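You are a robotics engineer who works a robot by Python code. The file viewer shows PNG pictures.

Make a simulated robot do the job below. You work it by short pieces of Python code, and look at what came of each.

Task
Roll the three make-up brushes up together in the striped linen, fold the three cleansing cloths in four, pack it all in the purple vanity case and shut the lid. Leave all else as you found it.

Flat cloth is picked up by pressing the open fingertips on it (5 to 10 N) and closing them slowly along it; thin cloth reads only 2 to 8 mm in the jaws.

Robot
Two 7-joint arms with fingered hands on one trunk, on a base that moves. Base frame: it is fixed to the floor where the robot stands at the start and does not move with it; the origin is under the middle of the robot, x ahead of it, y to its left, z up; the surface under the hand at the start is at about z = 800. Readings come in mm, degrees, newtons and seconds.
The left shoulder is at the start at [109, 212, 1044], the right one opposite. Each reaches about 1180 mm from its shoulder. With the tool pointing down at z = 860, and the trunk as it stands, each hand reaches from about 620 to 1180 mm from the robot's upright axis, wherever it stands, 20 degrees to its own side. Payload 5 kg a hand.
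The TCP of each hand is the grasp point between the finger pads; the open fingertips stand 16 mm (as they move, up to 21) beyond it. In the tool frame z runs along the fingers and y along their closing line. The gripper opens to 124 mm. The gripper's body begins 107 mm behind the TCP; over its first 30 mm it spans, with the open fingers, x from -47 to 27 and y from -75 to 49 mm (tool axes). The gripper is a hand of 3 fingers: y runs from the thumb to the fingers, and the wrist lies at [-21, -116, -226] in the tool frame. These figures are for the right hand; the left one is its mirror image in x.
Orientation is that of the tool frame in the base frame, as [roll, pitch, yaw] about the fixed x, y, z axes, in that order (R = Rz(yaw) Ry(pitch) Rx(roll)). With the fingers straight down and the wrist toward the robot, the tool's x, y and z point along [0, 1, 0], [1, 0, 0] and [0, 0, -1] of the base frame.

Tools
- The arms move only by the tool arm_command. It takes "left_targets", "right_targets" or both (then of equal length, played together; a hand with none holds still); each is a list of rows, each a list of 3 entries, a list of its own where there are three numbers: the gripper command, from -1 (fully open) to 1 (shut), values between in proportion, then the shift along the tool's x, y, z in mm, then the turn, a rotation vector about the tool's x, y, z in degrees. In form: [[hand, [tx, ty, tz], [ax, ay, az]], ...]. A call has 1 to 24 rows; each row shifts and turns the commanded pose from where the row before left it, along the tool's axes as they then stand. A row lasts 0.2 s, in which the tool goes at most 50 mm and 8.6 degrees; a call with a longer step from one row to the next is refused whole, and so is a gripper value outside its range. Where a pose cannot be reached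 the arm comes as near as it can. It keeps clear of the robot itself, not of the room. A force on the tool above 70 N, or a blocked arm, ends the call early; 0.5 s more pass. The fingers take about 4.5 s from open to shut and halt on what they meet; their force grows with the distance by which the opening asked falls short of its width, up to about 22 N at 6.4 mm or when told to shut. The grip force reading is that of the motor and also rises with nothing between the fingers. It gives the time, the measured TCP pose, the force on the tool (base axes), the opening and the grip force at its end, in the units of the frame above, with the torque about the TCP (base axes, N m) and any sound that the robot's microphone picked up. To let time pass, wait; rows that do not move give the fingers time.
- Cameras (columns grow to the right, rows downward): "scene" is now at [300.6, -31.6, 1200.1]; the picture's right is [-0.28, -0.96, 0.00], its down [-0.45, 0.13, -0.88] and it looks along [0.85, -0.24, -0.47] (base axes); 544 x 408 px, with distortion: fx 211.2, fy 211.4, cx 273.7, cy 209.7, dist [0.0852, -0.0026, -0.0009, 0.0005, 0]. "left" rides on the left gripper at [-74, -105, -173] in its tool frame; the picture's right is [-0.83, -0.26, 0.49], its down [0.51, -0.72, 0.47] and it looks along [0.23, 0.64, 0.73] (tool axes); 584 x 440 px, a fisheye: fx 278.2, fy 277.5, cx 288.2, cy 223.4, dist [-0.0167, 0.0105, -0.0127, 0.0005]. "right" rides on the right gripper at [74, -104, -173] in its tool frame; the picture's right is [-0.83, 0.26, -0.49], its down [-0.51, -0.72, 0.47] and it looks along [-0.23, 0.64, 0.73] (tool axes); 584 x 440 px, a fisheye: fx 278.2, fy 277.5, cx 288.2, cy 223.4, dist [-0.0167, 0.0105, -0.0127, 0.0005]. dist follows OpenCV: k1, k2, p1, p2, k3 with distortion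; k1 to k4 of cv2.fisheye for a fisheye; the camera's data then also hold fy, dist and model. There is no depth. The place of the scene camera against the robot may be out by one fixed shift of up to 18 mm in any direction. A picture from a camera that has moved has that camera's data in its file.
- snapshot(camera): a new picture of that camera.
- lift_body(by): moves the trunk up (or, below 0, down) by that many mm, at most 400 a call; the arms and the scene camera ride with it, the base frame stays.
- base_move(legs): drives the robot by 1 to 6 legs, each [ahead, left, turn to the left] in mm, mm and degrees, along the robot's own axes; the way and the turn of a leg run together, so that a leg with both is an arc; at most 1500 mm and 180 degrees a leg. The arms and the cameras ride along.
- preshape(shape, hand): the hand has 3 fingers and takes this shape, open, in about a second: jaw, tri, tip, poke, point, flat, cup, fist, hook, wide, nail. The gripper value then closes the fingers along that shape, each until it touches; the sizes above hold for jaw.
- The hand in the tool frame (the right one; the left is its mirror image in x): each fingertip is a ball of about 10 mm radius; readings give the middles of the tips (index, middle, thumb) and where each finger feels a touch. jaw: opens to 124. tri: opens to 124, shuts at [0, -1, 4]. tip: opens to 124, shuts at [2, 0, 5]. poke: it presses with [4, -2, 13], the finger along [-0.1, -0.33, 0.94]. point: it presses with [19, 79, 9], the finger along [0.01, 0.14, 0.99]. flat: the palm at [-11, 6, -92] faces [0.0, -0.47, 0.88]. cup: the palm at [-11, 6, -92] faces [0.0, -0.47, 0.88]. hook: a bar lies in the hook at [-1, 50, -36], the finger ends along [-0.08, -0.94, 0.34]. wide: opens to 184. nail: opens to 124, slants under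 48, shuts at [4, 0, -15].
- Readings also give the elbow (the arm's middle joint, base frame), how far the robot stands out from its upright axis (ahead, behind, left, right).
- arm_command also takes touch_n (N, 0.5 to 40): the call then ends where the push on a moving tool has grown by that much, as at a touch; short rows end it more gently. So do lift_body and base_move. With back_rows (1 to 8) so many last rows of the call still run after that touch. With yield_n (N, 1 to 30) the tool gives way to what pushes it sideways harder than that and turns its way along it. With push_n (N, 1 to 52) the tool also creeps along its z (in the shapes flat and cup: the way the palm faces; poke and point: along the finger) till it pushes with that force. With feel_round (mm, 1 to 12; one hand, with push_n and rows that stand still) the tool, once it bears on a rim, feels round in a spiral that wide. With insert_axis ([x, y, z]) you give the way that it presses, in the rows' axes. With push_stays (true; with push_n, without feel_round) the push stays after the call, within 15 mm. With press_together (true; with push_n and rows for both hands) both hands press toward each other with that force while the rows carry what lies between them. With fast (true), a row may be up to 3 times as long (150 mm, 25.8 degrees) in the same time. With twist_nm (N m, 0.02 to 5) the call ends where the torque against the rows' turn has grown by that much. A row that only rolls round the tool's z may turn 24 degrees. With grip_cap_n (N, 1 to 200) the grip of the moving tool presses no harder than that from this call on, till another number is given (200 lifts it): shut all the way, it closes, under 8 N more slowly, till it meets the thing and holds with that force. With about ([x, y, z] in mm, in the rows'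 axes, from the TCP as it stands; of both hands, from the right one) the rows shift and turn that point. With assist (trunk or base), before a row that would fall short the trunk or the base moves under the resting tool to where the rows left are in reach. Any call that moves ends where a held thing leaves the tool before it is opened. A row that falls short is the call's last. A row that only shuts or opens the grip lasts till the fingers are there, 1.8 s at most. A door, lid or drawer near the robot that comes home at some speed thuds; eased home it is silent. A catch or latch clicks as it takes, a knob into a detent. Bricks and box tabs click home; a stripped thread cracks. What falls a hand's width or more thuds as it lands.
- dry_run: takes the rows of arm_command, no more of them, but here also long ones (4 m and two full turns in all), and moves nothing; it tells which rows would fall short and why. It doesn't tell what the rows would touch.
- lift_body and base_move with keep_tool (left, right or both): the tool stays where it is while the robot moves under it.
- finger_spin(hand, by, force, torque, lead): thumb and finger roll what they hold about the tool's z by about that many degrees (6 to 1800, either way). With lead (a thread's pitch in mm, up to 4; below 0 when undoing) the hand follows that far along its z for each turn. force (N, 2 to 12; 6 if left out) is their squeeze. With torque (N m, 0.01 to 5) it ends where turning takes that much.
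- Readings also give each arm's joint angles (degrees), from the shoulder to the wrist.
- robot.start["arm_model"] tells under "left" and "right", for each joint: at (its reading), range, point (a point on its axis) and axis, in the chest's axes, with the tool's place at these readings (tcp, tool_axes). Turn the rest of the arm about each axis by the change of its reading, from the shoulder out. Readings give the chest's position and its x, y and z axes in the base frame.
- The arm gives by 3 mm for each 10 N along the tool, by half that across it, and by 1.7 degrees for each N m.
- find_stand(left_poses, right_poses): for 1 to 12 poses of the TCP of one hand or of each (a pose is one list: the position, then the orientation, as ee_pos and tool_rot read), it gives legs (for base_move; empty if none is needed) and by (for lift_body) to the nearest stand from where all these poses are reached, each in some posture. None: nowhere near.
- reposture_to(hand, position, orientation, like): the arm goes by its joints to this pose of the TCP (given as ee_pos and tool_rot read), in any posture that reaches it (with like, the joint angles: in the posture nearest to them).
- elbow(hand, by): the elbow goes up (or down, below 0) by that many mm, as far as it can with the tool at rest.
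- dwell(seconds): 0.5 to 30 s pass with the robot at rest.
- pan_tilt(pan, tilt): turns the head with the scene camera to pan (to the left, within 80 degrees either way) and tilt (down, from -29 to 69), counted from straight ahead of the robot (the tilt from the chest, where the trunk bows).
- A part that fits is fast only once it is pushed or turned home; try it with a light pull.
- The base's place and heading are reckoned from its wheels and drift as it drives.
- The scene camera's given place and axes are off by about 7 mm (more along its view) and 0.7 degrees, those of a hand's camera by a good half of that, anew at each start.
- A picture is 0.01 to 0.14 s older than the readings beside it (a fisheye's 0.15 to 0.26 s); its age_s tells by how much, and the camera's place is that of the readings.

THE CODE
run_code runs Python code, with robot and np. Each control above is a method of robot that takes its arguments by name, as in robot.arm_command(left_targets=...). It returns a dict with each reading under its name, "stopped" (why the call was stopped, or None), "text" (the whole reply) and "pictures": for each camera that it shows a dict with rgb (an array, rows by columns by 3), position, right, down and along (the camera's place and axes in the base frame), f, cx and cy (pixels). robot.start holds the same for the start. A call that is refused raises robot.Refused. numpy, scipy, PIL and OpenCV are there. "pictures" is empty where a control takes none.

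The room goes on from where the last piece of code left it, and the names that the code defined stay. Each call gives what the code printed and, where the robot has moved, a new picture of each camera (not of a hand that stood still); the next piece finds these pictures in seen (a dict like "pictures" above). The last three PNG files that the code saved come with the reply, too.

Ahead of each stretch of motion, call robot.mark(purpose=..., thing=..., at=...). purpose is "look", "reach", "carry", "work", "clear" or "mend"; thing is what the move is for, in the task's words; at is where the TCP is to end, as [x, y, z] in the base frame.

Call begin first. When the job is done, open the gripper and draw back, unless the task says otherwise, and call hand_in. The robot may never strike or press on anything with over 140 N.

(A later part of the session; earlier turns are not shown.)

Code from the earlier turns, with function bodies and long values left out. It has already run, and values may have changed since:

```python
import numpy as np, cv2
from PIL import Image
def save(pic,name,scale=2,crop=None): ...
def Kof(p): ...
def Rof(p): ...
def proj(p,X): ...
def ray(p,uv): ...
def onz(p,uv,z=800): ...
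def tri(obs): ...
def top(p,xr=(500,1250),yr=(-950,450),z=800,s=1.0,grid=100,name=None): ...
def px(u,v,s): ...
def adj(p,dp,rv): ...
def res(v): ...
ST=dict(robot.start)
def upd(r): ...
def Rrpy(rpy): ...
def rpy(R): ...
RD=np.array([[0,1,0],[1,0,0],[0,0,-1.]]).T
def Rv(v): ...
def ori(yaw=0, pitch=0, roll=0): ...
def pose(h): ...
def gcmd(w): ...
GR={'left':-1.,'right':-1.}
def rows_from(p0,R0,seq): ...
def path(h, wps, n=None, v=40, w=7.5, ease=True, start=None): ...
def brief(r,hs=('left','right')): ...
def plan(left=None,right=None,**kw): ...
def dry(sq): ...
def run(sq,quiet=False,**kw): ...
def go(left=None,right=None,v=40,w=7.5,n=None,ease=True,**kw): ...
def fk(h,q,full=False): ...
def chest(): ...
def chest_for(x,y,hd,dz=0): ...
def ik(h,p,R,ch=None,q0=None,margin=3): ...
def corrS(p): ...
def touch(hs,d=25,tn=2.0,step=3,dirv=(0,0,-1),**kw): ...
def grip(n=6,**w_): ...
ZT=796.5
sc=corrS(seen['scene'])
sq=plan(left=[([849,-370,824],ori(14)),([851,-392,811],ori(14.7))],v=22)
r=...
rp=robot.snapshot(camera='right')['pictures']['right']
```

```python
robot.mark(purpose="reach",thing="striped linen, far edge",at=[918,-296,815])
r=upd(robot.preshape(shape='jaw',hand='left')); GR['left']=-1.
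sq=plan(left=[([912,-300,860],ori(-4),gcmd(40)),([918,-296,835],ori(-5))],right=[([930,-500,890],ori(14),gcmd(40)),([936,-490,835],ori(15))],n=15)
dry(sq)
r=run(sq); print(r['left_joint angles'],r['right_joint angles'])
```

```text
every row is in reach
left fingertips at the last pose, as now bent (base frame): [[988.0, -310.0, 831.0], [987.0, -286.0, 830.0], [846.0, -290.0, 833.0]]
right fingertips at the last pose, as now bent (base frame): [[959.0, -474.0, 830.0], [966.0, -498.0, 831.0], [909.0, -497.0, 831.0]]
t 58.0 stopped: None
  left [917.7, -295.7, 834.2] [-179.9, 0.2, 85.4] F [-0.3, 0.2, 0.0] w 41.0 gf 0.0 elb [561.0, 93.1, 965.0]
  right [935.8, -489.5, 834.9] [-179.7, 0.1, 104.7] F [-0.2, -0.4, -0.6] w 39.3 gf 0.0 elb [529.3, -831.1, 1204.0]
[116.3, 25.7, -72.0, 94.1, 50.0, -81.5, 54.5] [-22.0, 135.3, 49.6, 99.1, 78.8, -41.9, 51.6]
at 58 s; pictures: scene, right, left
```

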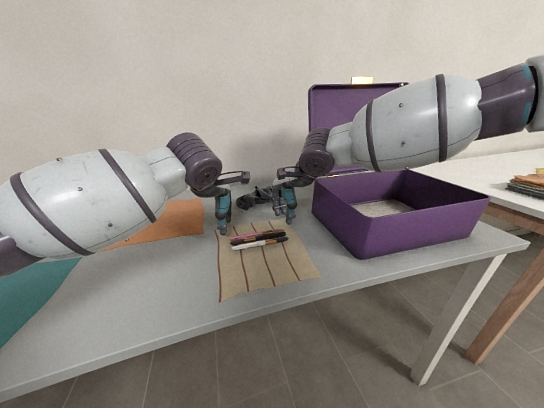

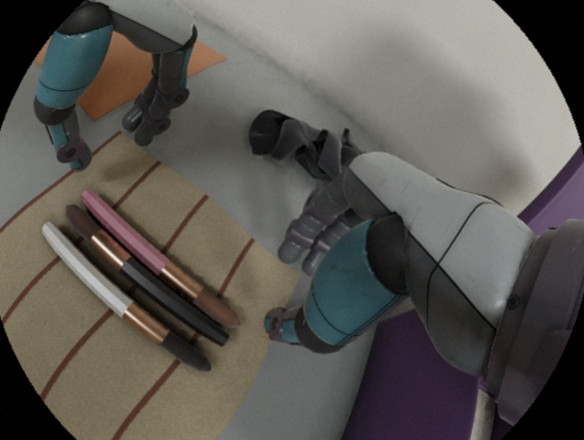

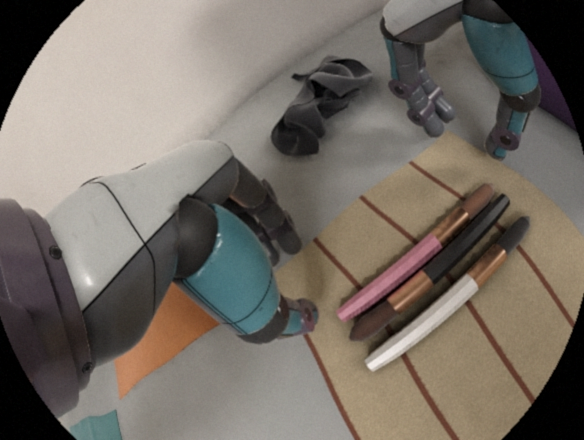

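```python
P9=dict(seen)
def tips(h):
    p,R=pose(h); return p+np.array(ST[h+'_fingertips'])@R.T
def draw(pic,pts,name,scale=2.5,crop=None,cols=None,gamma=1.0):
    im=pic['rgb']; x0,y0=(crop[0],crop[1]) if crop else (0,0)
    if crop: im=im[crop[1]:crop[3],crop[0]:crop[2]]
    if gamma!=1: im=(255*(im/255.)**gamma).astype(np.uint8)
    im=np.ascontiguousarray(cv2.resize(im,None,fx=scale,fy=scale,interpolation=cv2.INTER_CUBIC))
    if len(pts):
        for i,uv in enumerate(proj(pic,pts)):
            if uv[0]>-1e3: cv2.circle(im,(int((uv[0]-x0+.5)*scale),int((uv[1]-y0+.5)*scale)),4,cols[i] if cols else (255,0,0),-1)
    Image.fromarray(im).save(name)
def showtips(pics,z=ZT+2,scale=2.5):
    T=np.r_[tips('left'),tips('right')]; G=T.copy(); G[:,2]=z
    for h in('left','right'):
        if h in pics: draw(pics[h],np.r_[T,G],h[0]+'.png',scale,cols=[(255,0,0)]*6+[(0,255,0)]*6)
showtips(seen)
```

```text
at 58 s; pictures: l.png, r.png
```

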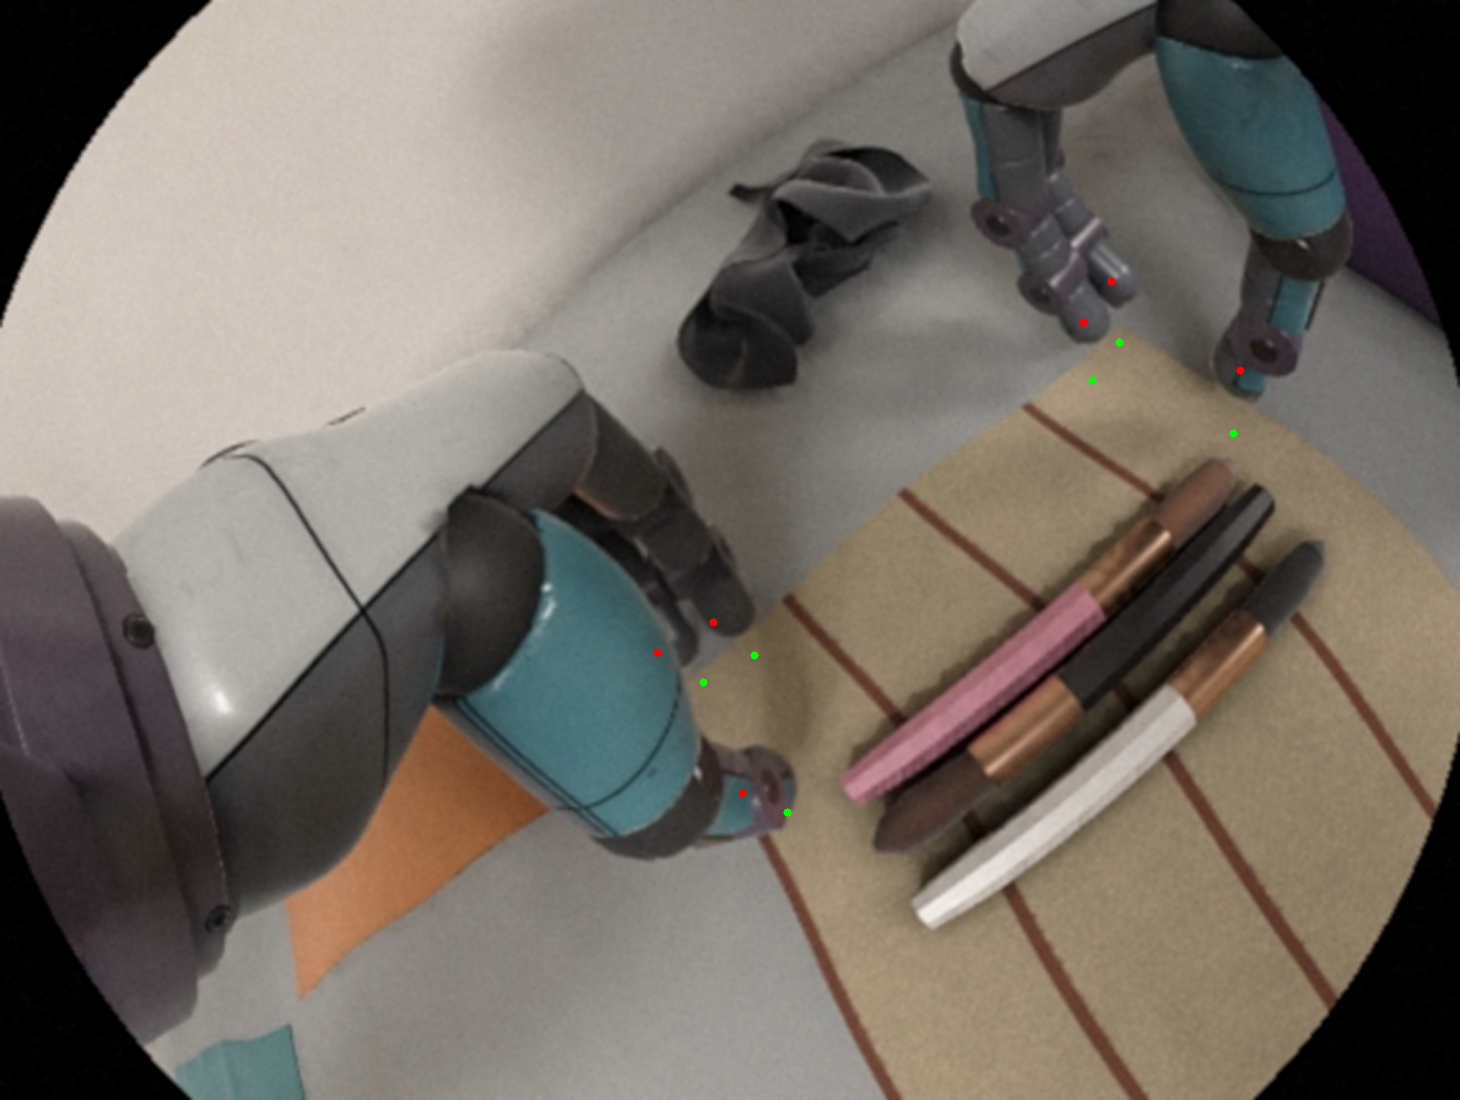

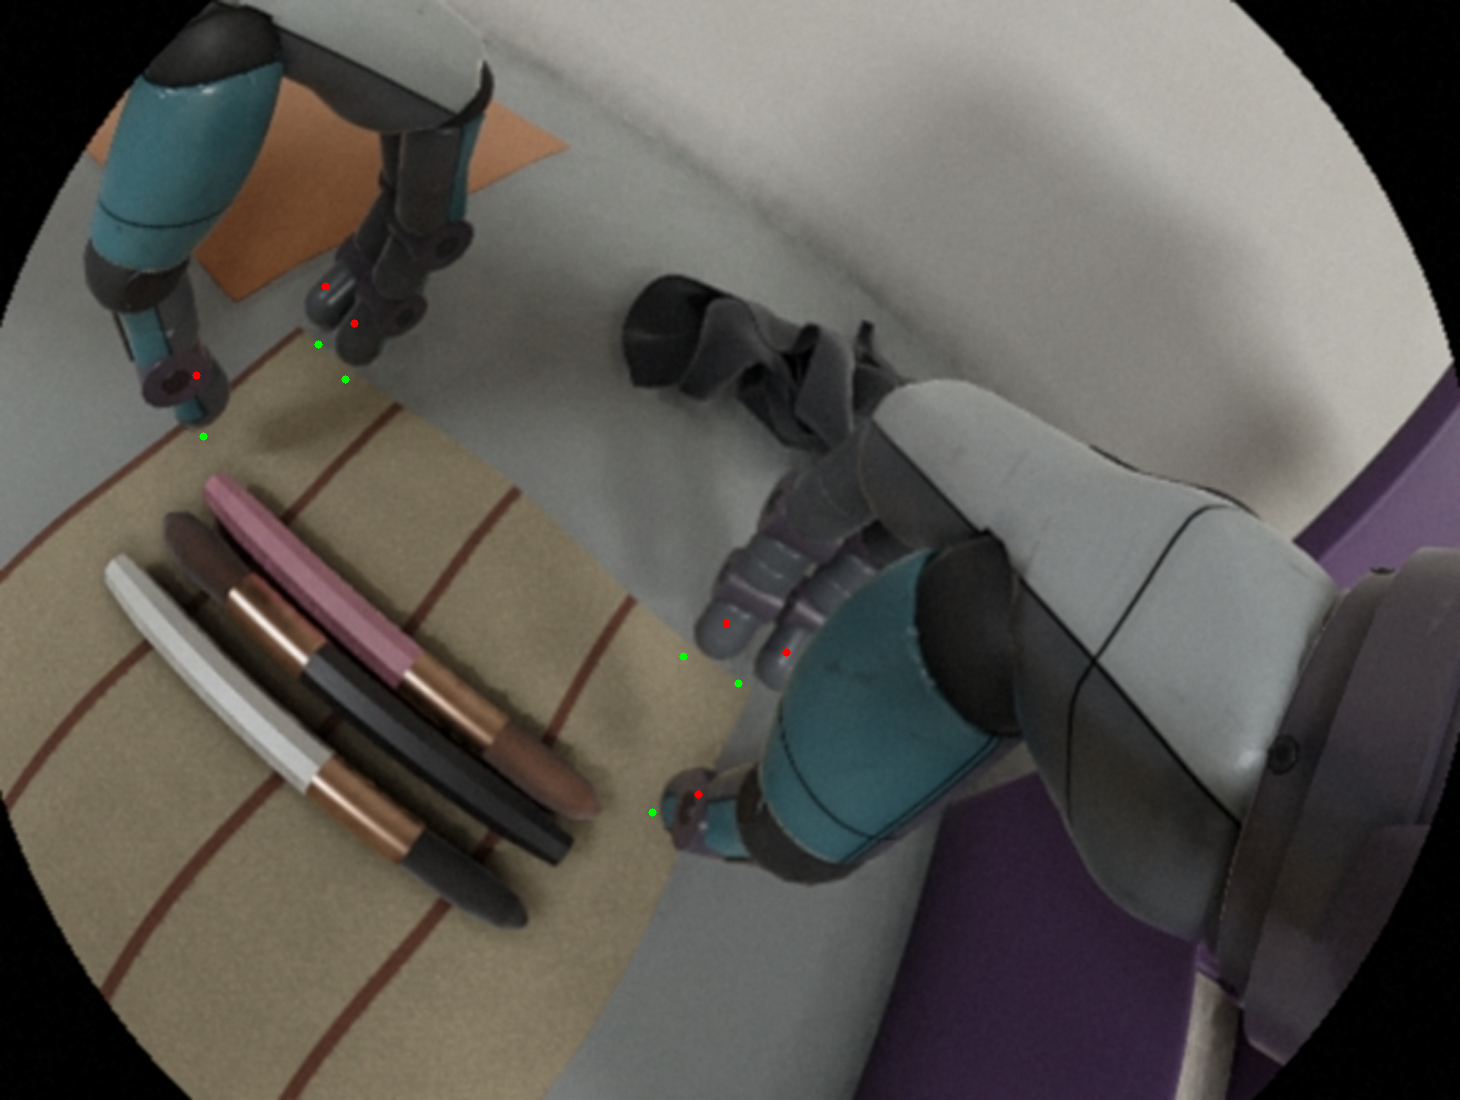

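```python
def cam(pics,h):
    p=pics[h]
    if h=='scene': return corrS(p)
    return adj(p,p['down']*(-3. if h=='right' else 2.),[0,0,0])
robot.mark(purpose="reach",thing="striped linen, far edge",at=[917,-296,813])
go(left=[([917,-296,819],None)],right=[([936,-490,819],None)],n=2,ease=False,quiet=True)
def pinch(hs,w0,push=6,step=4,wait=5,cap=200):
    ws=[w0]*wait+list(np.arange(w0-step,3,-step))+[0,0]
    r=run({h:[(*pose(h),gcmd(x)) for x in ws] for h in hs},push_n=push,grip_cap_n=cap)
    for h in hs: print(r[h+'_fingertips'],r.get(h+'_touch'))
    return r
r=pinch(['left','right'],40)
```

```text
t 65.2 stopped: None
  left [916.9, -296.0, 810.8] [179.8, 0.3, 85.4] F [0.7, 1.3, 6.2] w 3.5 gf 22.0 elb [557.8, 94.7, 953.1]
  right [935.8, -490.2, 810.6] [179.8, 0.0, 105.2] F [-1.1, -0.9, 6.5] w 7.4 gf 21.7 elb [533.9, -829.9, 1193.0]
[[-10.0, 7.7, 4.5], [14.8, 8.3, 2.4], [1.2, -3.8, 0.6]] None
[[8.1, 10.8, 3.2], [-14.6, 9.1, 2.0], [-0.9, -4.7, 0.8]] [[12.6, 10.2, 14.2], None, None]
at 65 s; pictures: scene, right, left
```

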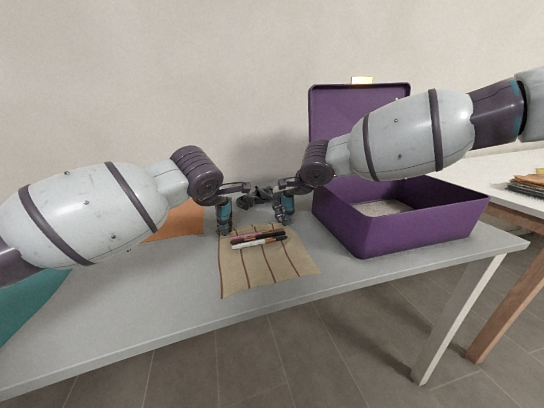

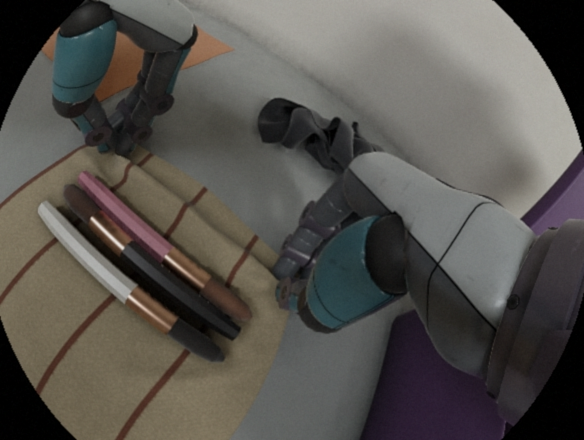

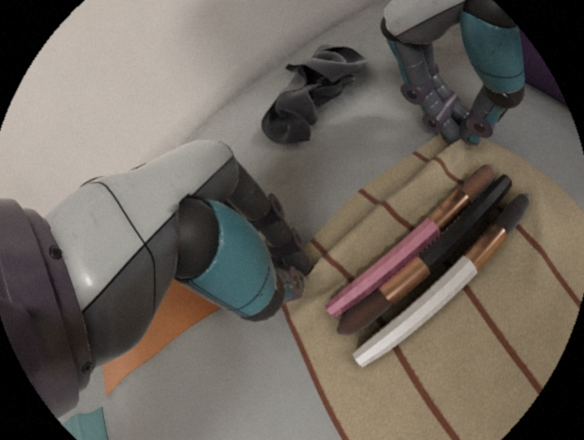

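```python
P10=dict(seen)
save(seen['right'],'r.png',5,(20,90,330,370)); save(seen['left'],'l.png',5,(250,90,560,380))
top(cam(seen,'left'),(780,1000),(-560,-240),z=ZT+10,s=3,grid=20,name='l2.png')
```

```text
at 65 s; pictures: r.png, l.png, l2.png
```

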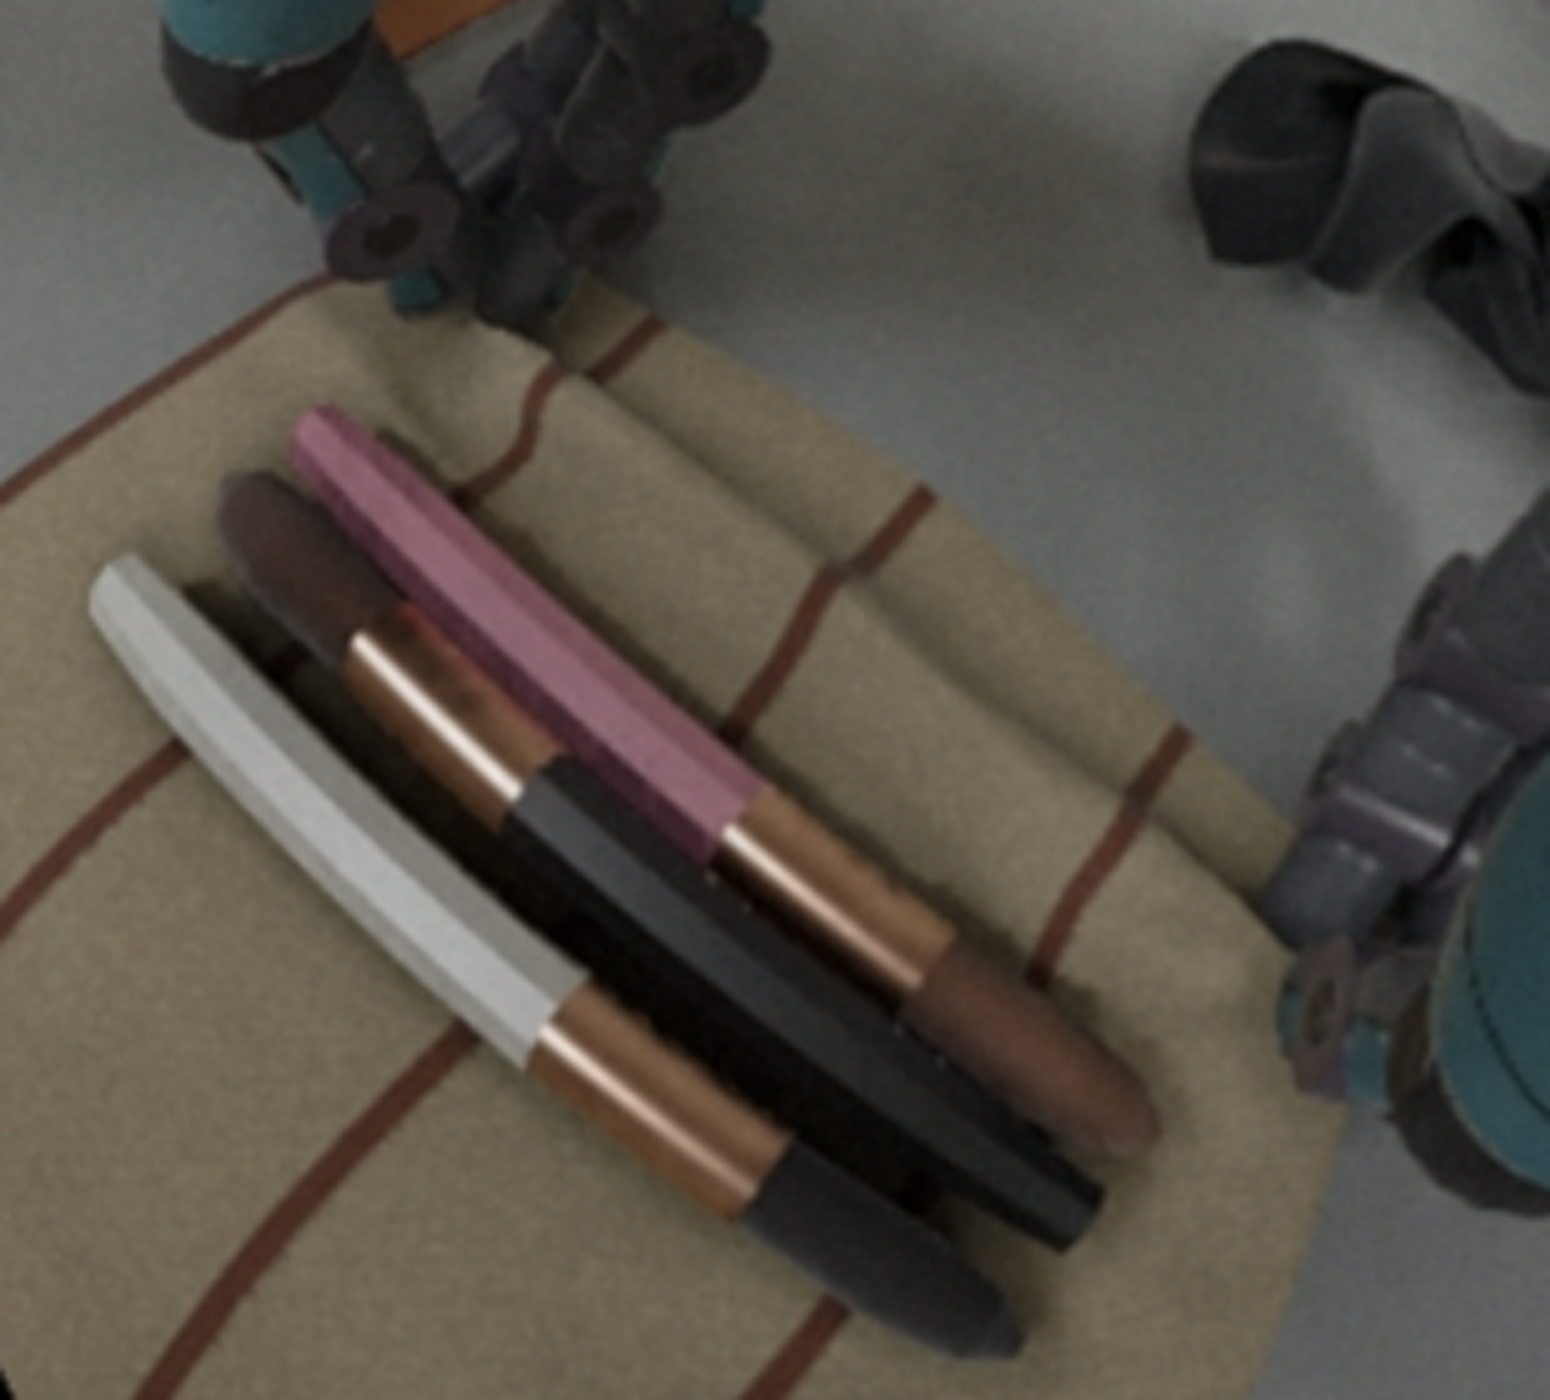

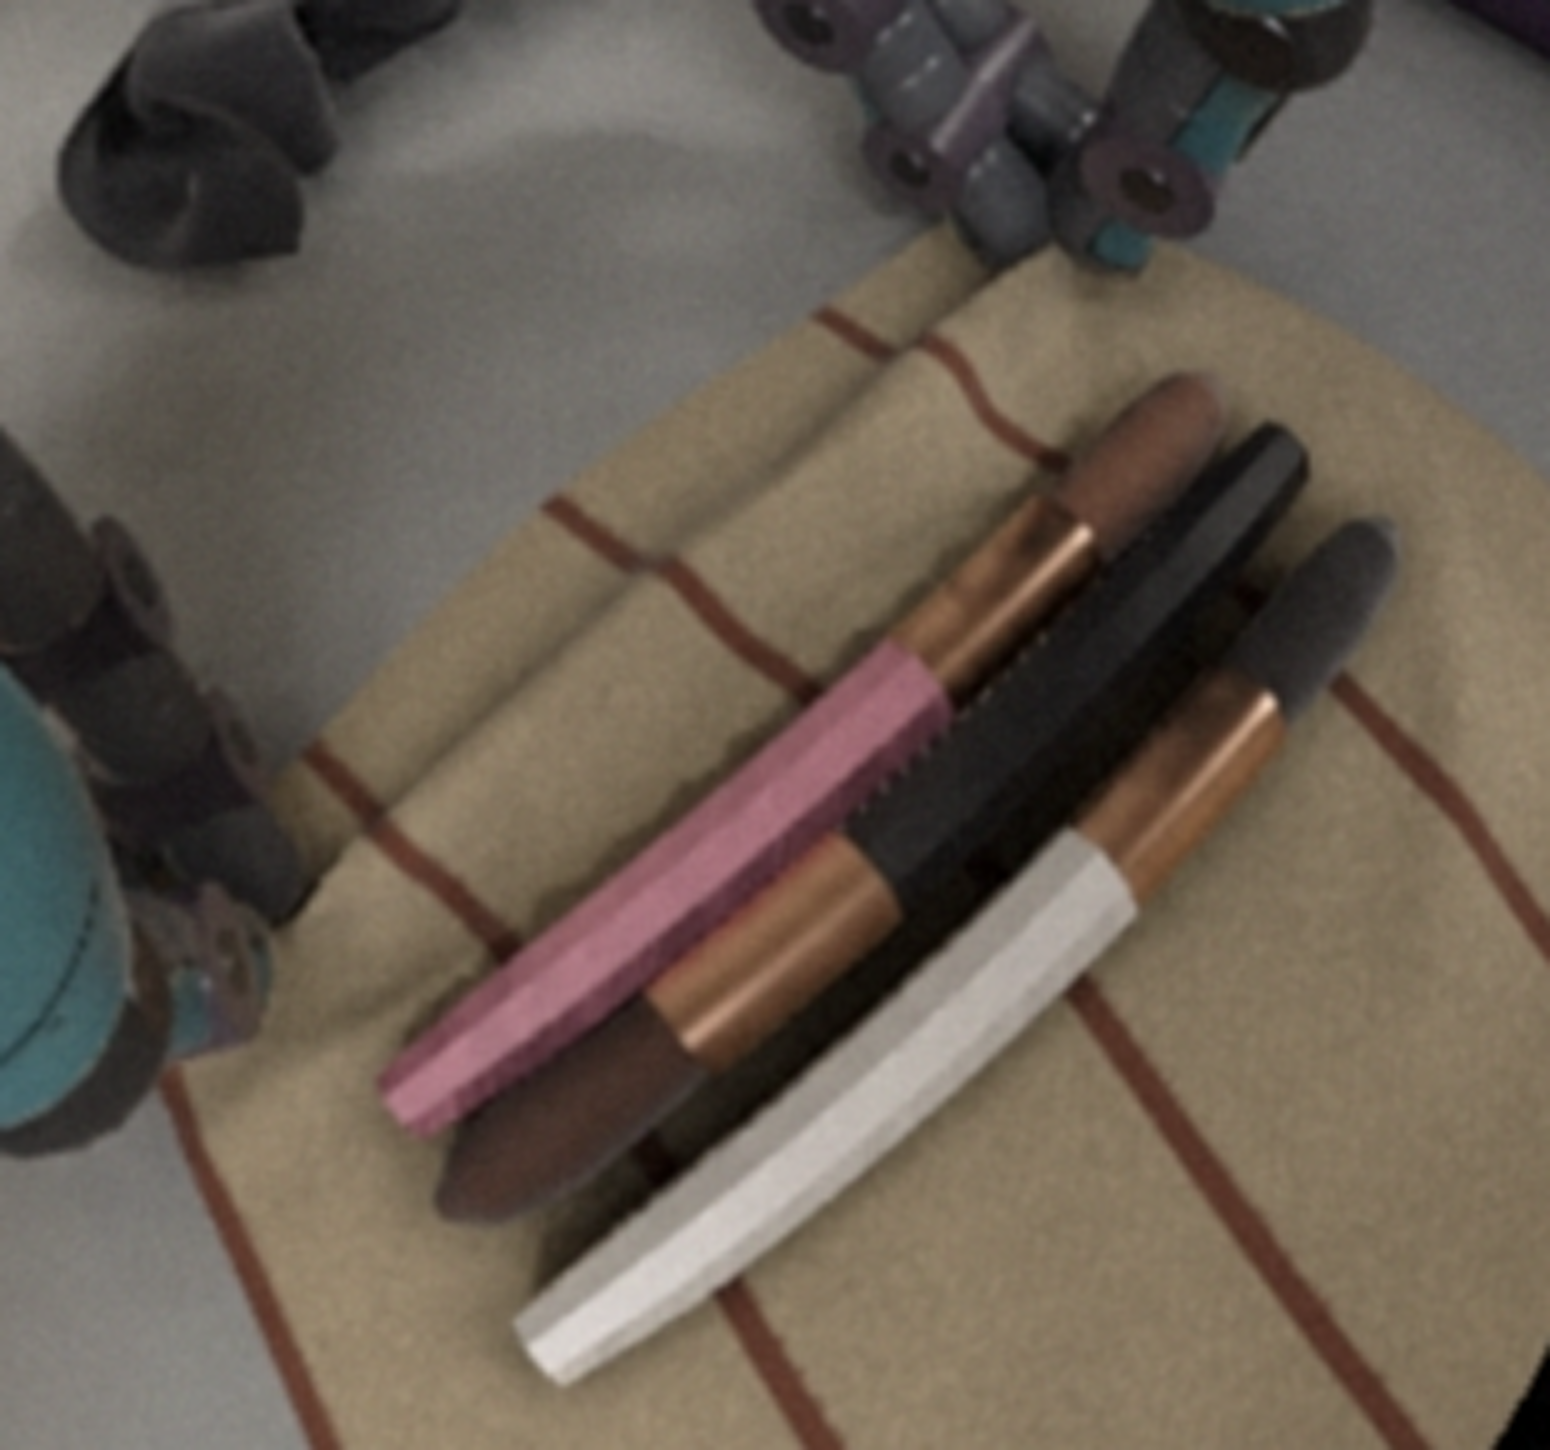

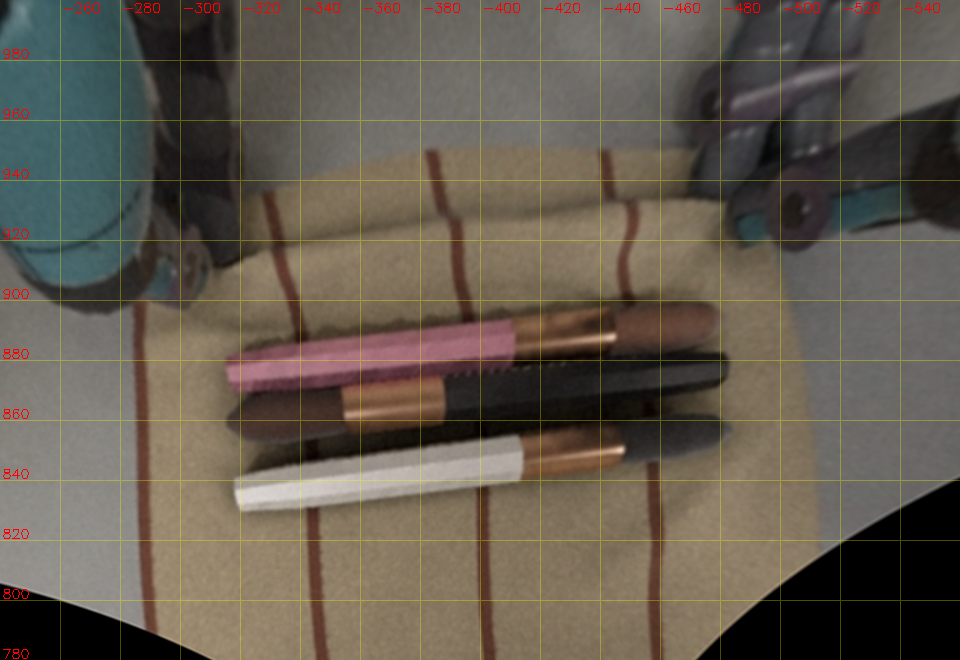

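```python
robot.mark(purpose="work",thing="striped linen, first turn over the brushes",at=[908,-297,846])
U=np.array([np.cos(np.radians(5)),np.sin(np.radians(5)),0]); Wd=np.array([-U[1],U[0],0]); Z=np.array([0,0,1.])
def ori2(yaw0,pitch,yaw_rel=0,roll=0):
    # pitch about the work's cross axis (yaw0), applied to a hand already yawed by yaw_rel
    return Rv([0,0,yaw0])@Rv([0,-pitch,0])@Rv([roll,0,0])@Rv([0,0,yaw_rel])@RD
pl=np.array([917,-296,813.]); pr=np.array([936,-490,813.])
r=go(left=[(pl+14*Z,ori2(5,3,-10)),(pl-8*U+33*Z,ori2(5,14,-10))],right=[(pr+14*Z,ori2(5,3,10)),(pr-8*U+33*Z,ori2(5,14,10))],v=9,w=5)
for h in('left','right'): print(r[h+'_fingertips'],r.get(h+'_touch'))
```

```text
t 66.8 stopped: None
  left [909.3, -296.7, 842.3] [166.5, -2.6, 84.8] F [-0.2, -0.2, -0.1] w 3.0 gf 22.3 elb [544.9, 117.9, 955.1]
  right [929.0, -490.3, 842.9] [166.4, 2.1, 104.5] F [0.4, 0.2, -0.8] w 7.3 gf 22.2 elb [504.9, -866.9, 1182.9]
[[-8.7, 8.0, 3.9], [16.2, 8.3, 3.1], [1.2, -3.8, 0.6]] None
[[8.1, 10.8, 3.2], [-14.6, 9.1, 2.0], [-0.9, -4.7, 0.8]] None
at 67 s; pictures: scene, right, left
```

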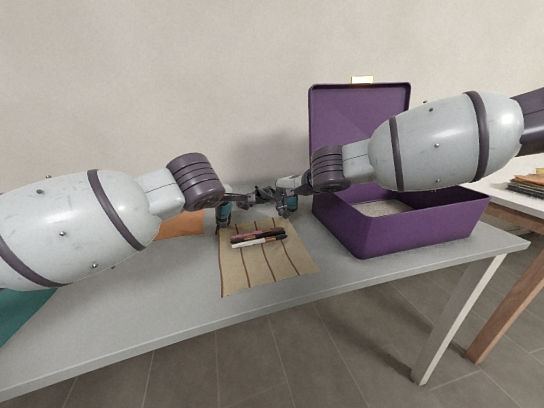

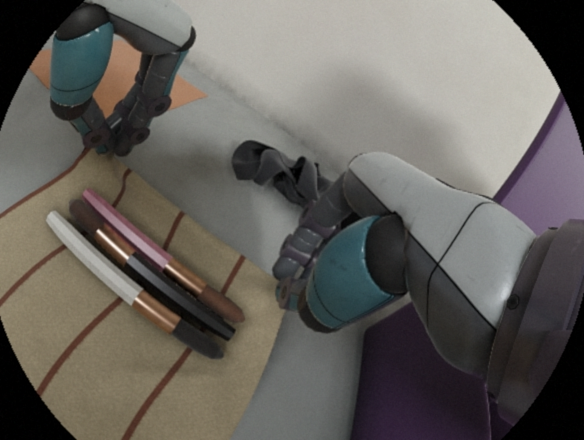

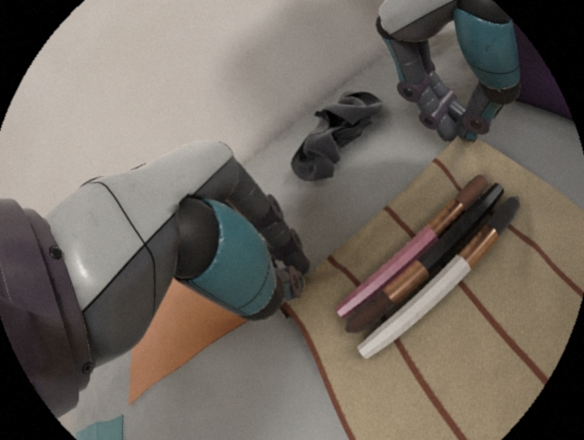

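```python
P11=dict(seen)
save(seen['right'],'r.png',5,(20,90,330,370)); save(seen['left'],'l.png',5,(250,90,560,380)); save(seen['scene'],'s.png',8,(190,170,340,305))
Lc_,Rc_=cam(seen,'left'),cam(seen,'right')
for nm,a,b in [('s1',(330,258),(129,169)),('s2',(387,207),(182,212)),('s3',(436,158),(244,256)),('pinkF',(431,230),(167,260)),('whiteF',(465,259),(139,296))]:
    print(nm,tri([(Lc_,a),(Rc_,b)]))
```

```text
s1 (array([ 907.1, -335.1,  834.7]), [1.1, 1.1])
s2 (array([ 912.6, -392.5,  837.1]), [0.8, 0.8])
s3 (array([ 917.4, -448.8,  841.8]), [0.8, 0.8])
pinkF (array([ 885.1, -409. ,  817.6]), [1.1, 1.1])
whiteF (array([ 850.9, -413.6,  812.3]), [1.1, 1.1])
at 67 s; pictures: r.png, l.png, s.png
```

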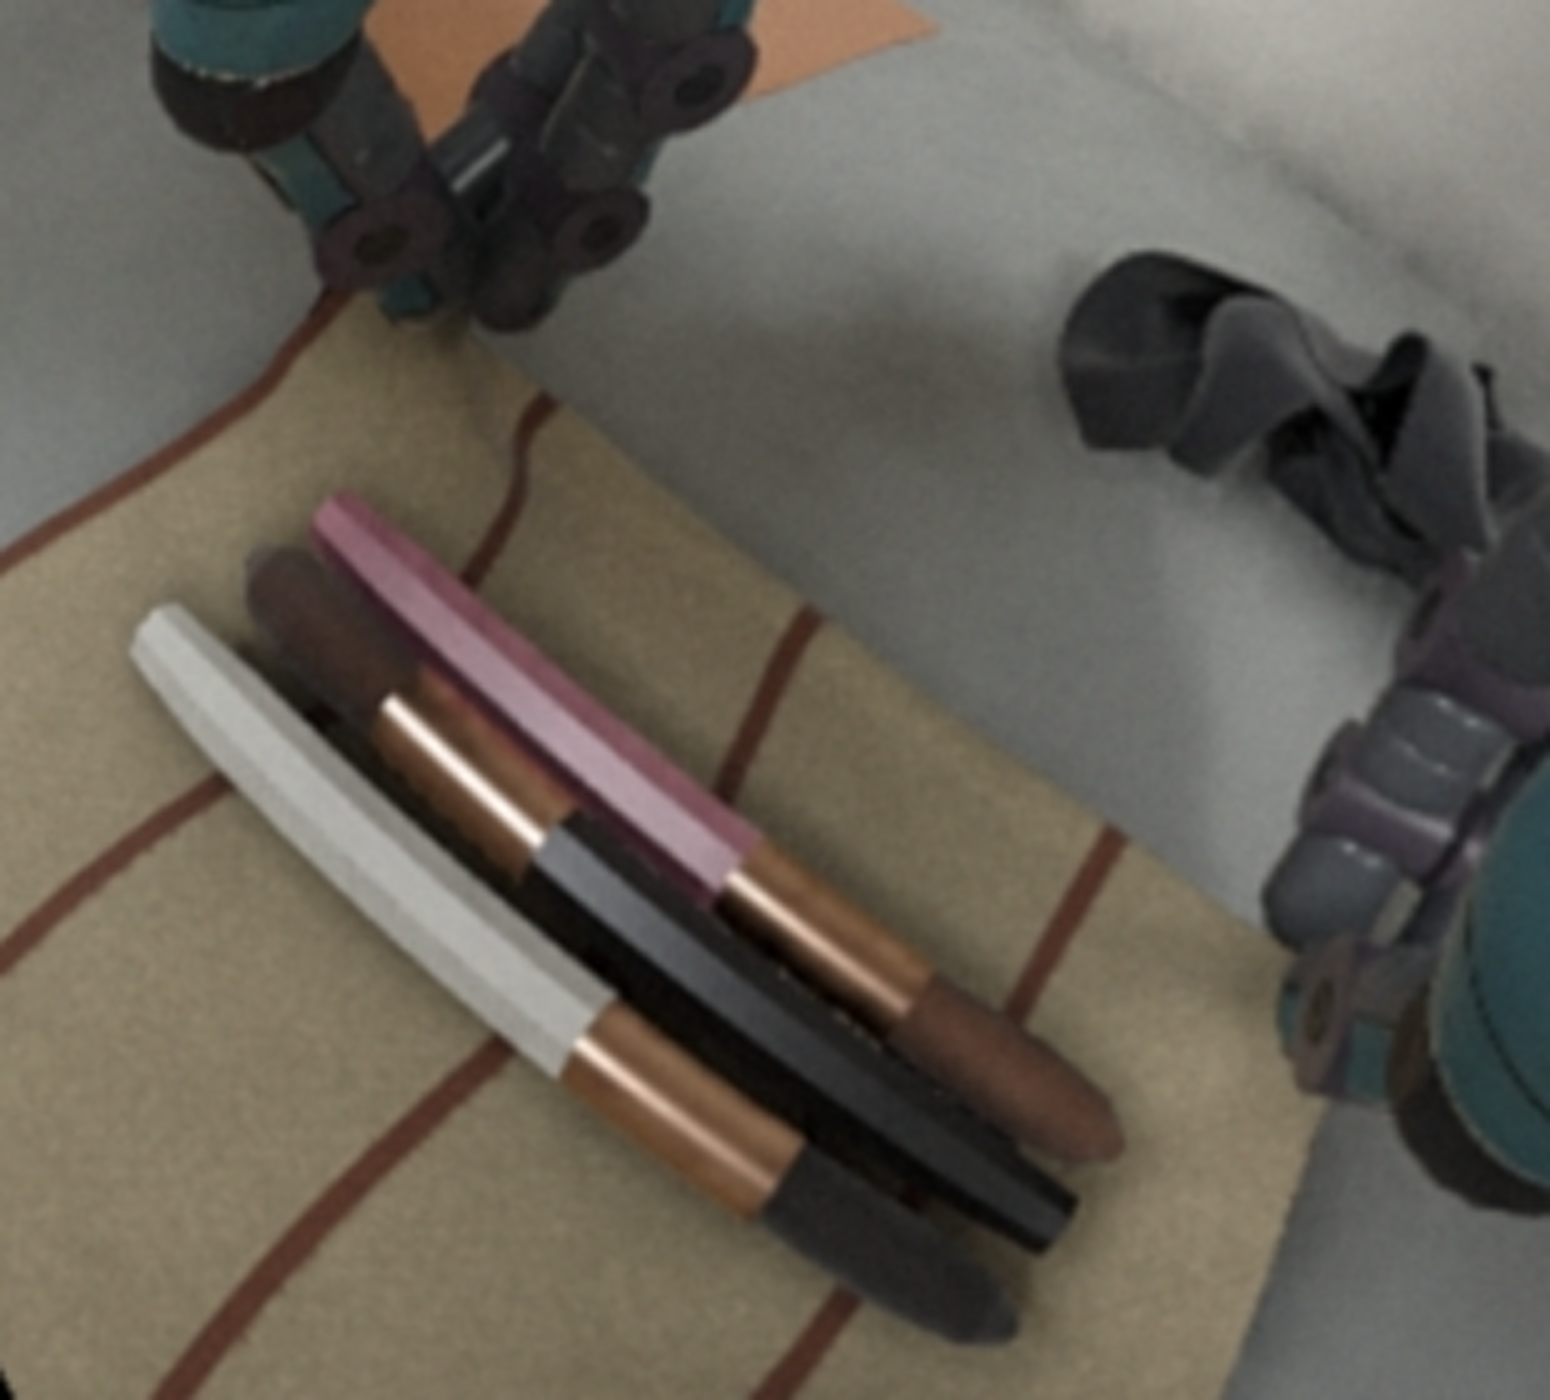

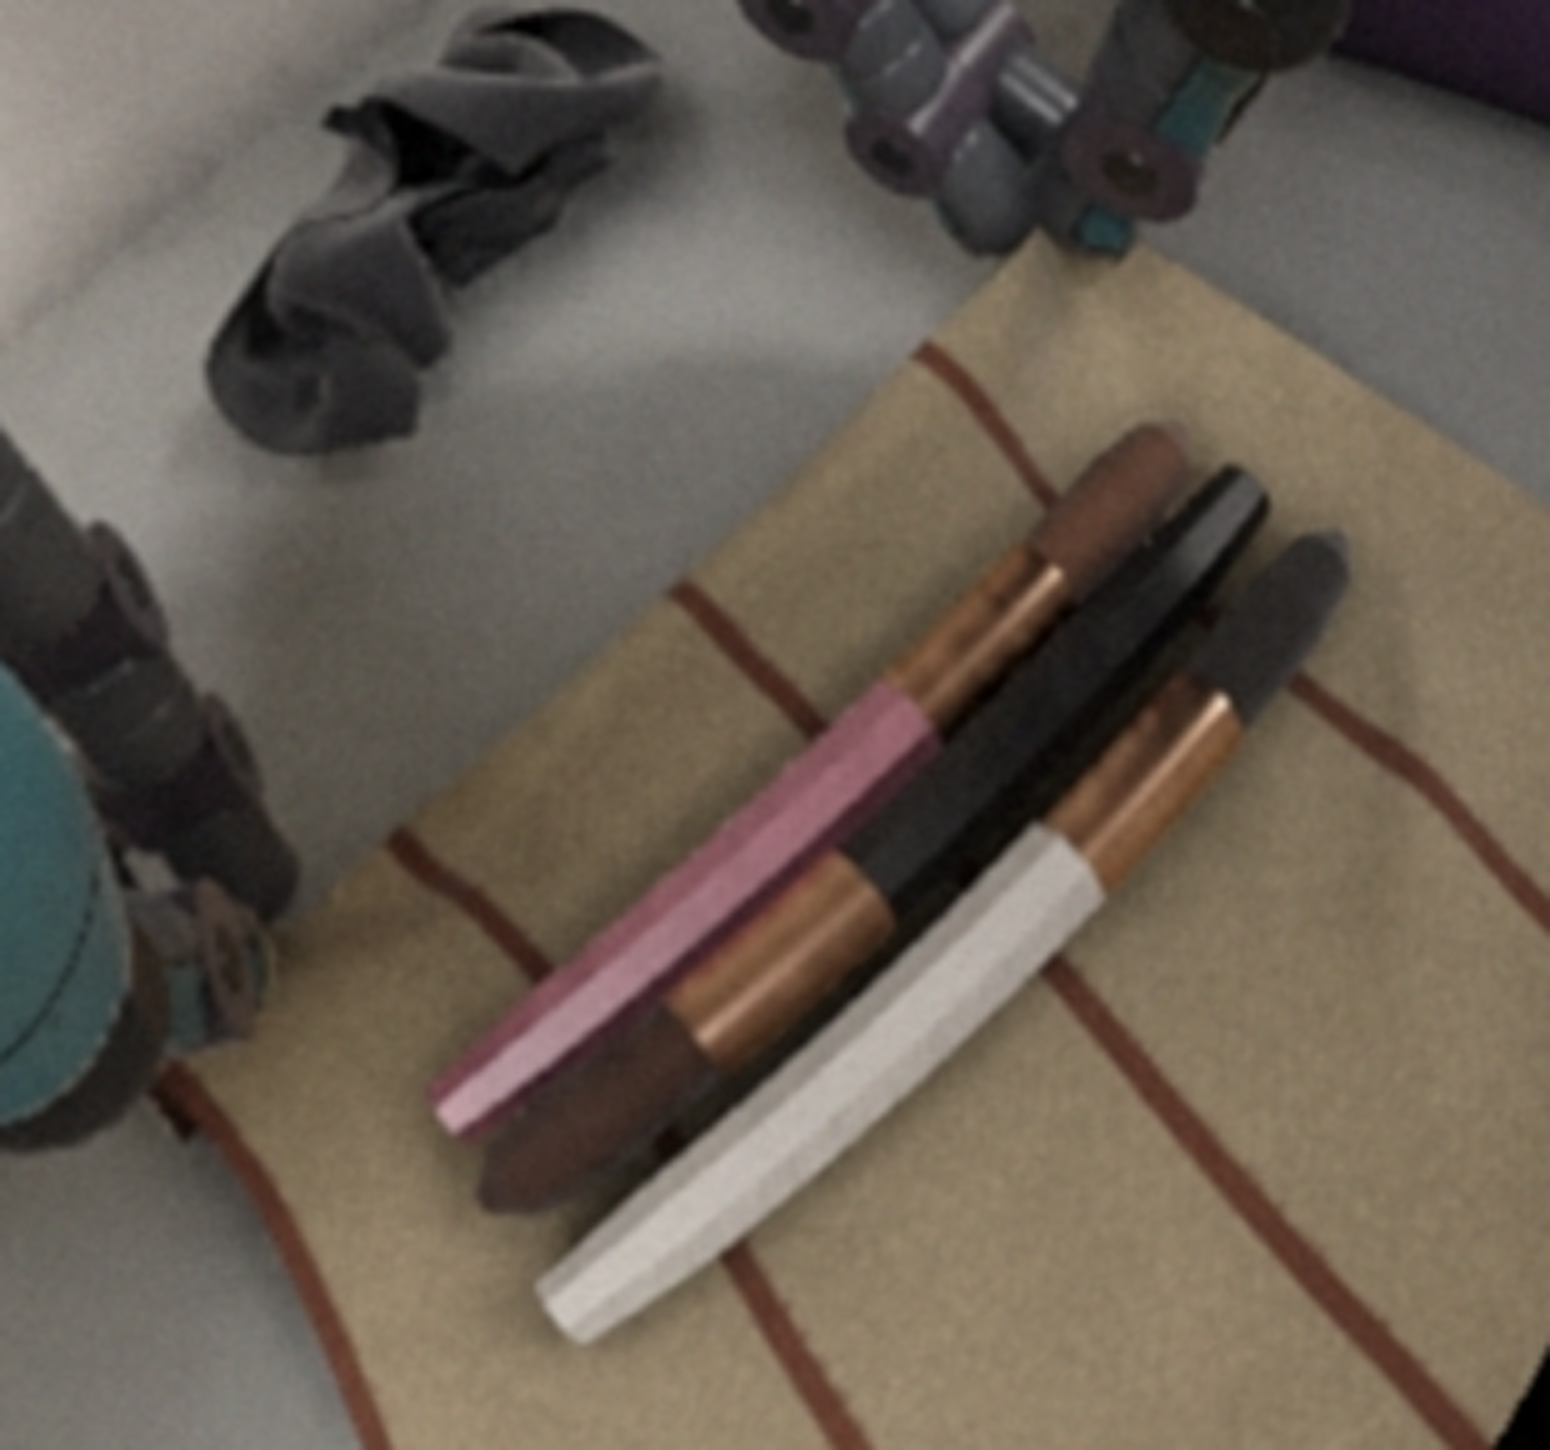

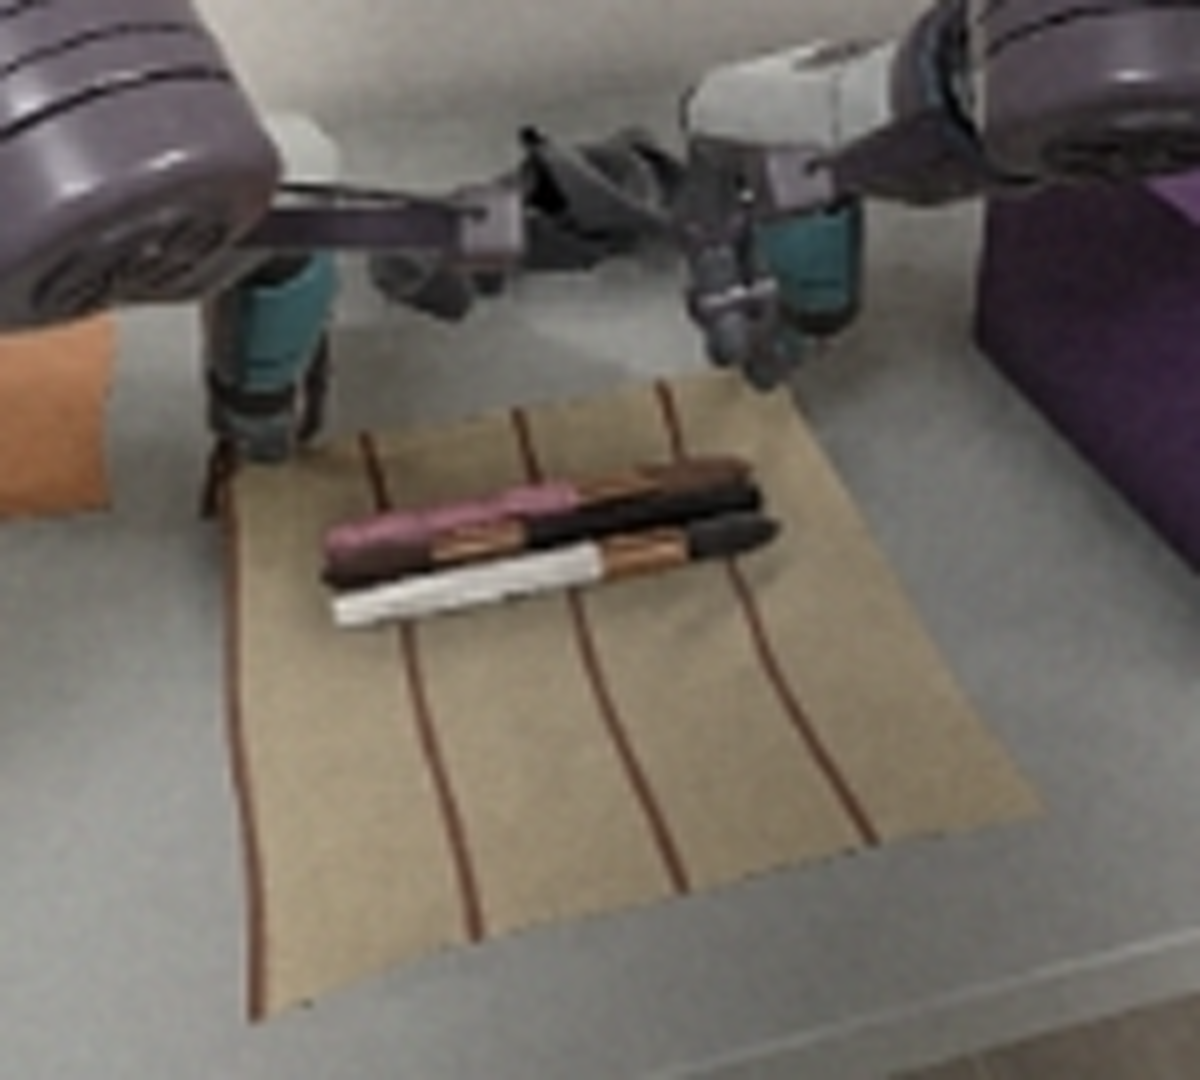

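```python
robot.mark(purpose="mend",thing="striped linen, far edge",at=[914,-296,816])
def both(seq,pl,pr,yl,yr,yaw0=5):
    # seq: (du,z,pitch,width or None)
    return {h:[(np.array([*(p0+du*U)[:2],z]),ori2(yaw0,pt,yy),1.0 if w_ is None else gcmd(w_)) for du,z,pt,w_ in seq] for h,p0,yy in(('left',pl,yl),('right',pr,yr))}
seq=[(0,843,9,None),(10,842,4,None),(18,839,0,None),(22,833,-2,None),(21,827,-3,None),(15,822,-4,None),(7,818,-4,None),(-1,816.5,-4,None)]
r=run(both(seq,pl,pr,-10,10))
```

```text
t 69.3 stopped: None
  left [916.3, -296.4, 816.1] [-176.1, 1.0, 85.1] F [0.3, -0.2, 0.3] w 3.0 gf 21.7 elb [562.0, 86.9, 959.1]
  right [934.5, -490.5, 815.2] [-175.9, -0.5, 105.0] F [0.2, 0.2, -0.2] w 7.0 gf 22.0 elb [538.1, -817.9, 1205.9]
at 70 s; pictures: scene, right, left
```

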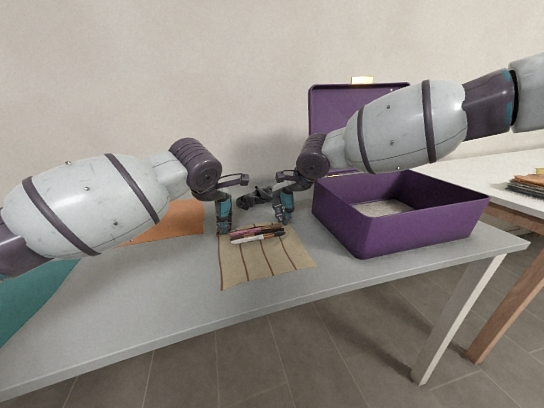

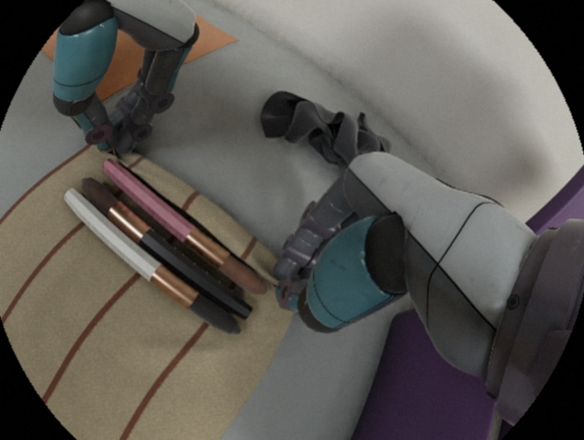

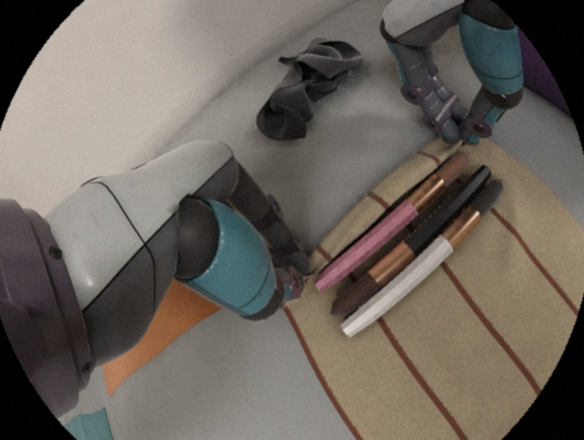

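```python
P12=dict(seen)
save(seen['right'],'r.png',5,(20,90,330,370)); save(seen['left'],'l.png',5,(250,90,560,380))
top(cam(seen,'left'),(780,1000),(-560,-240),z=ZT+6,s=3,grid=20,name='l2.png')
```

```text
at 70 s; pictures: r.png, l.png, l2.png
```

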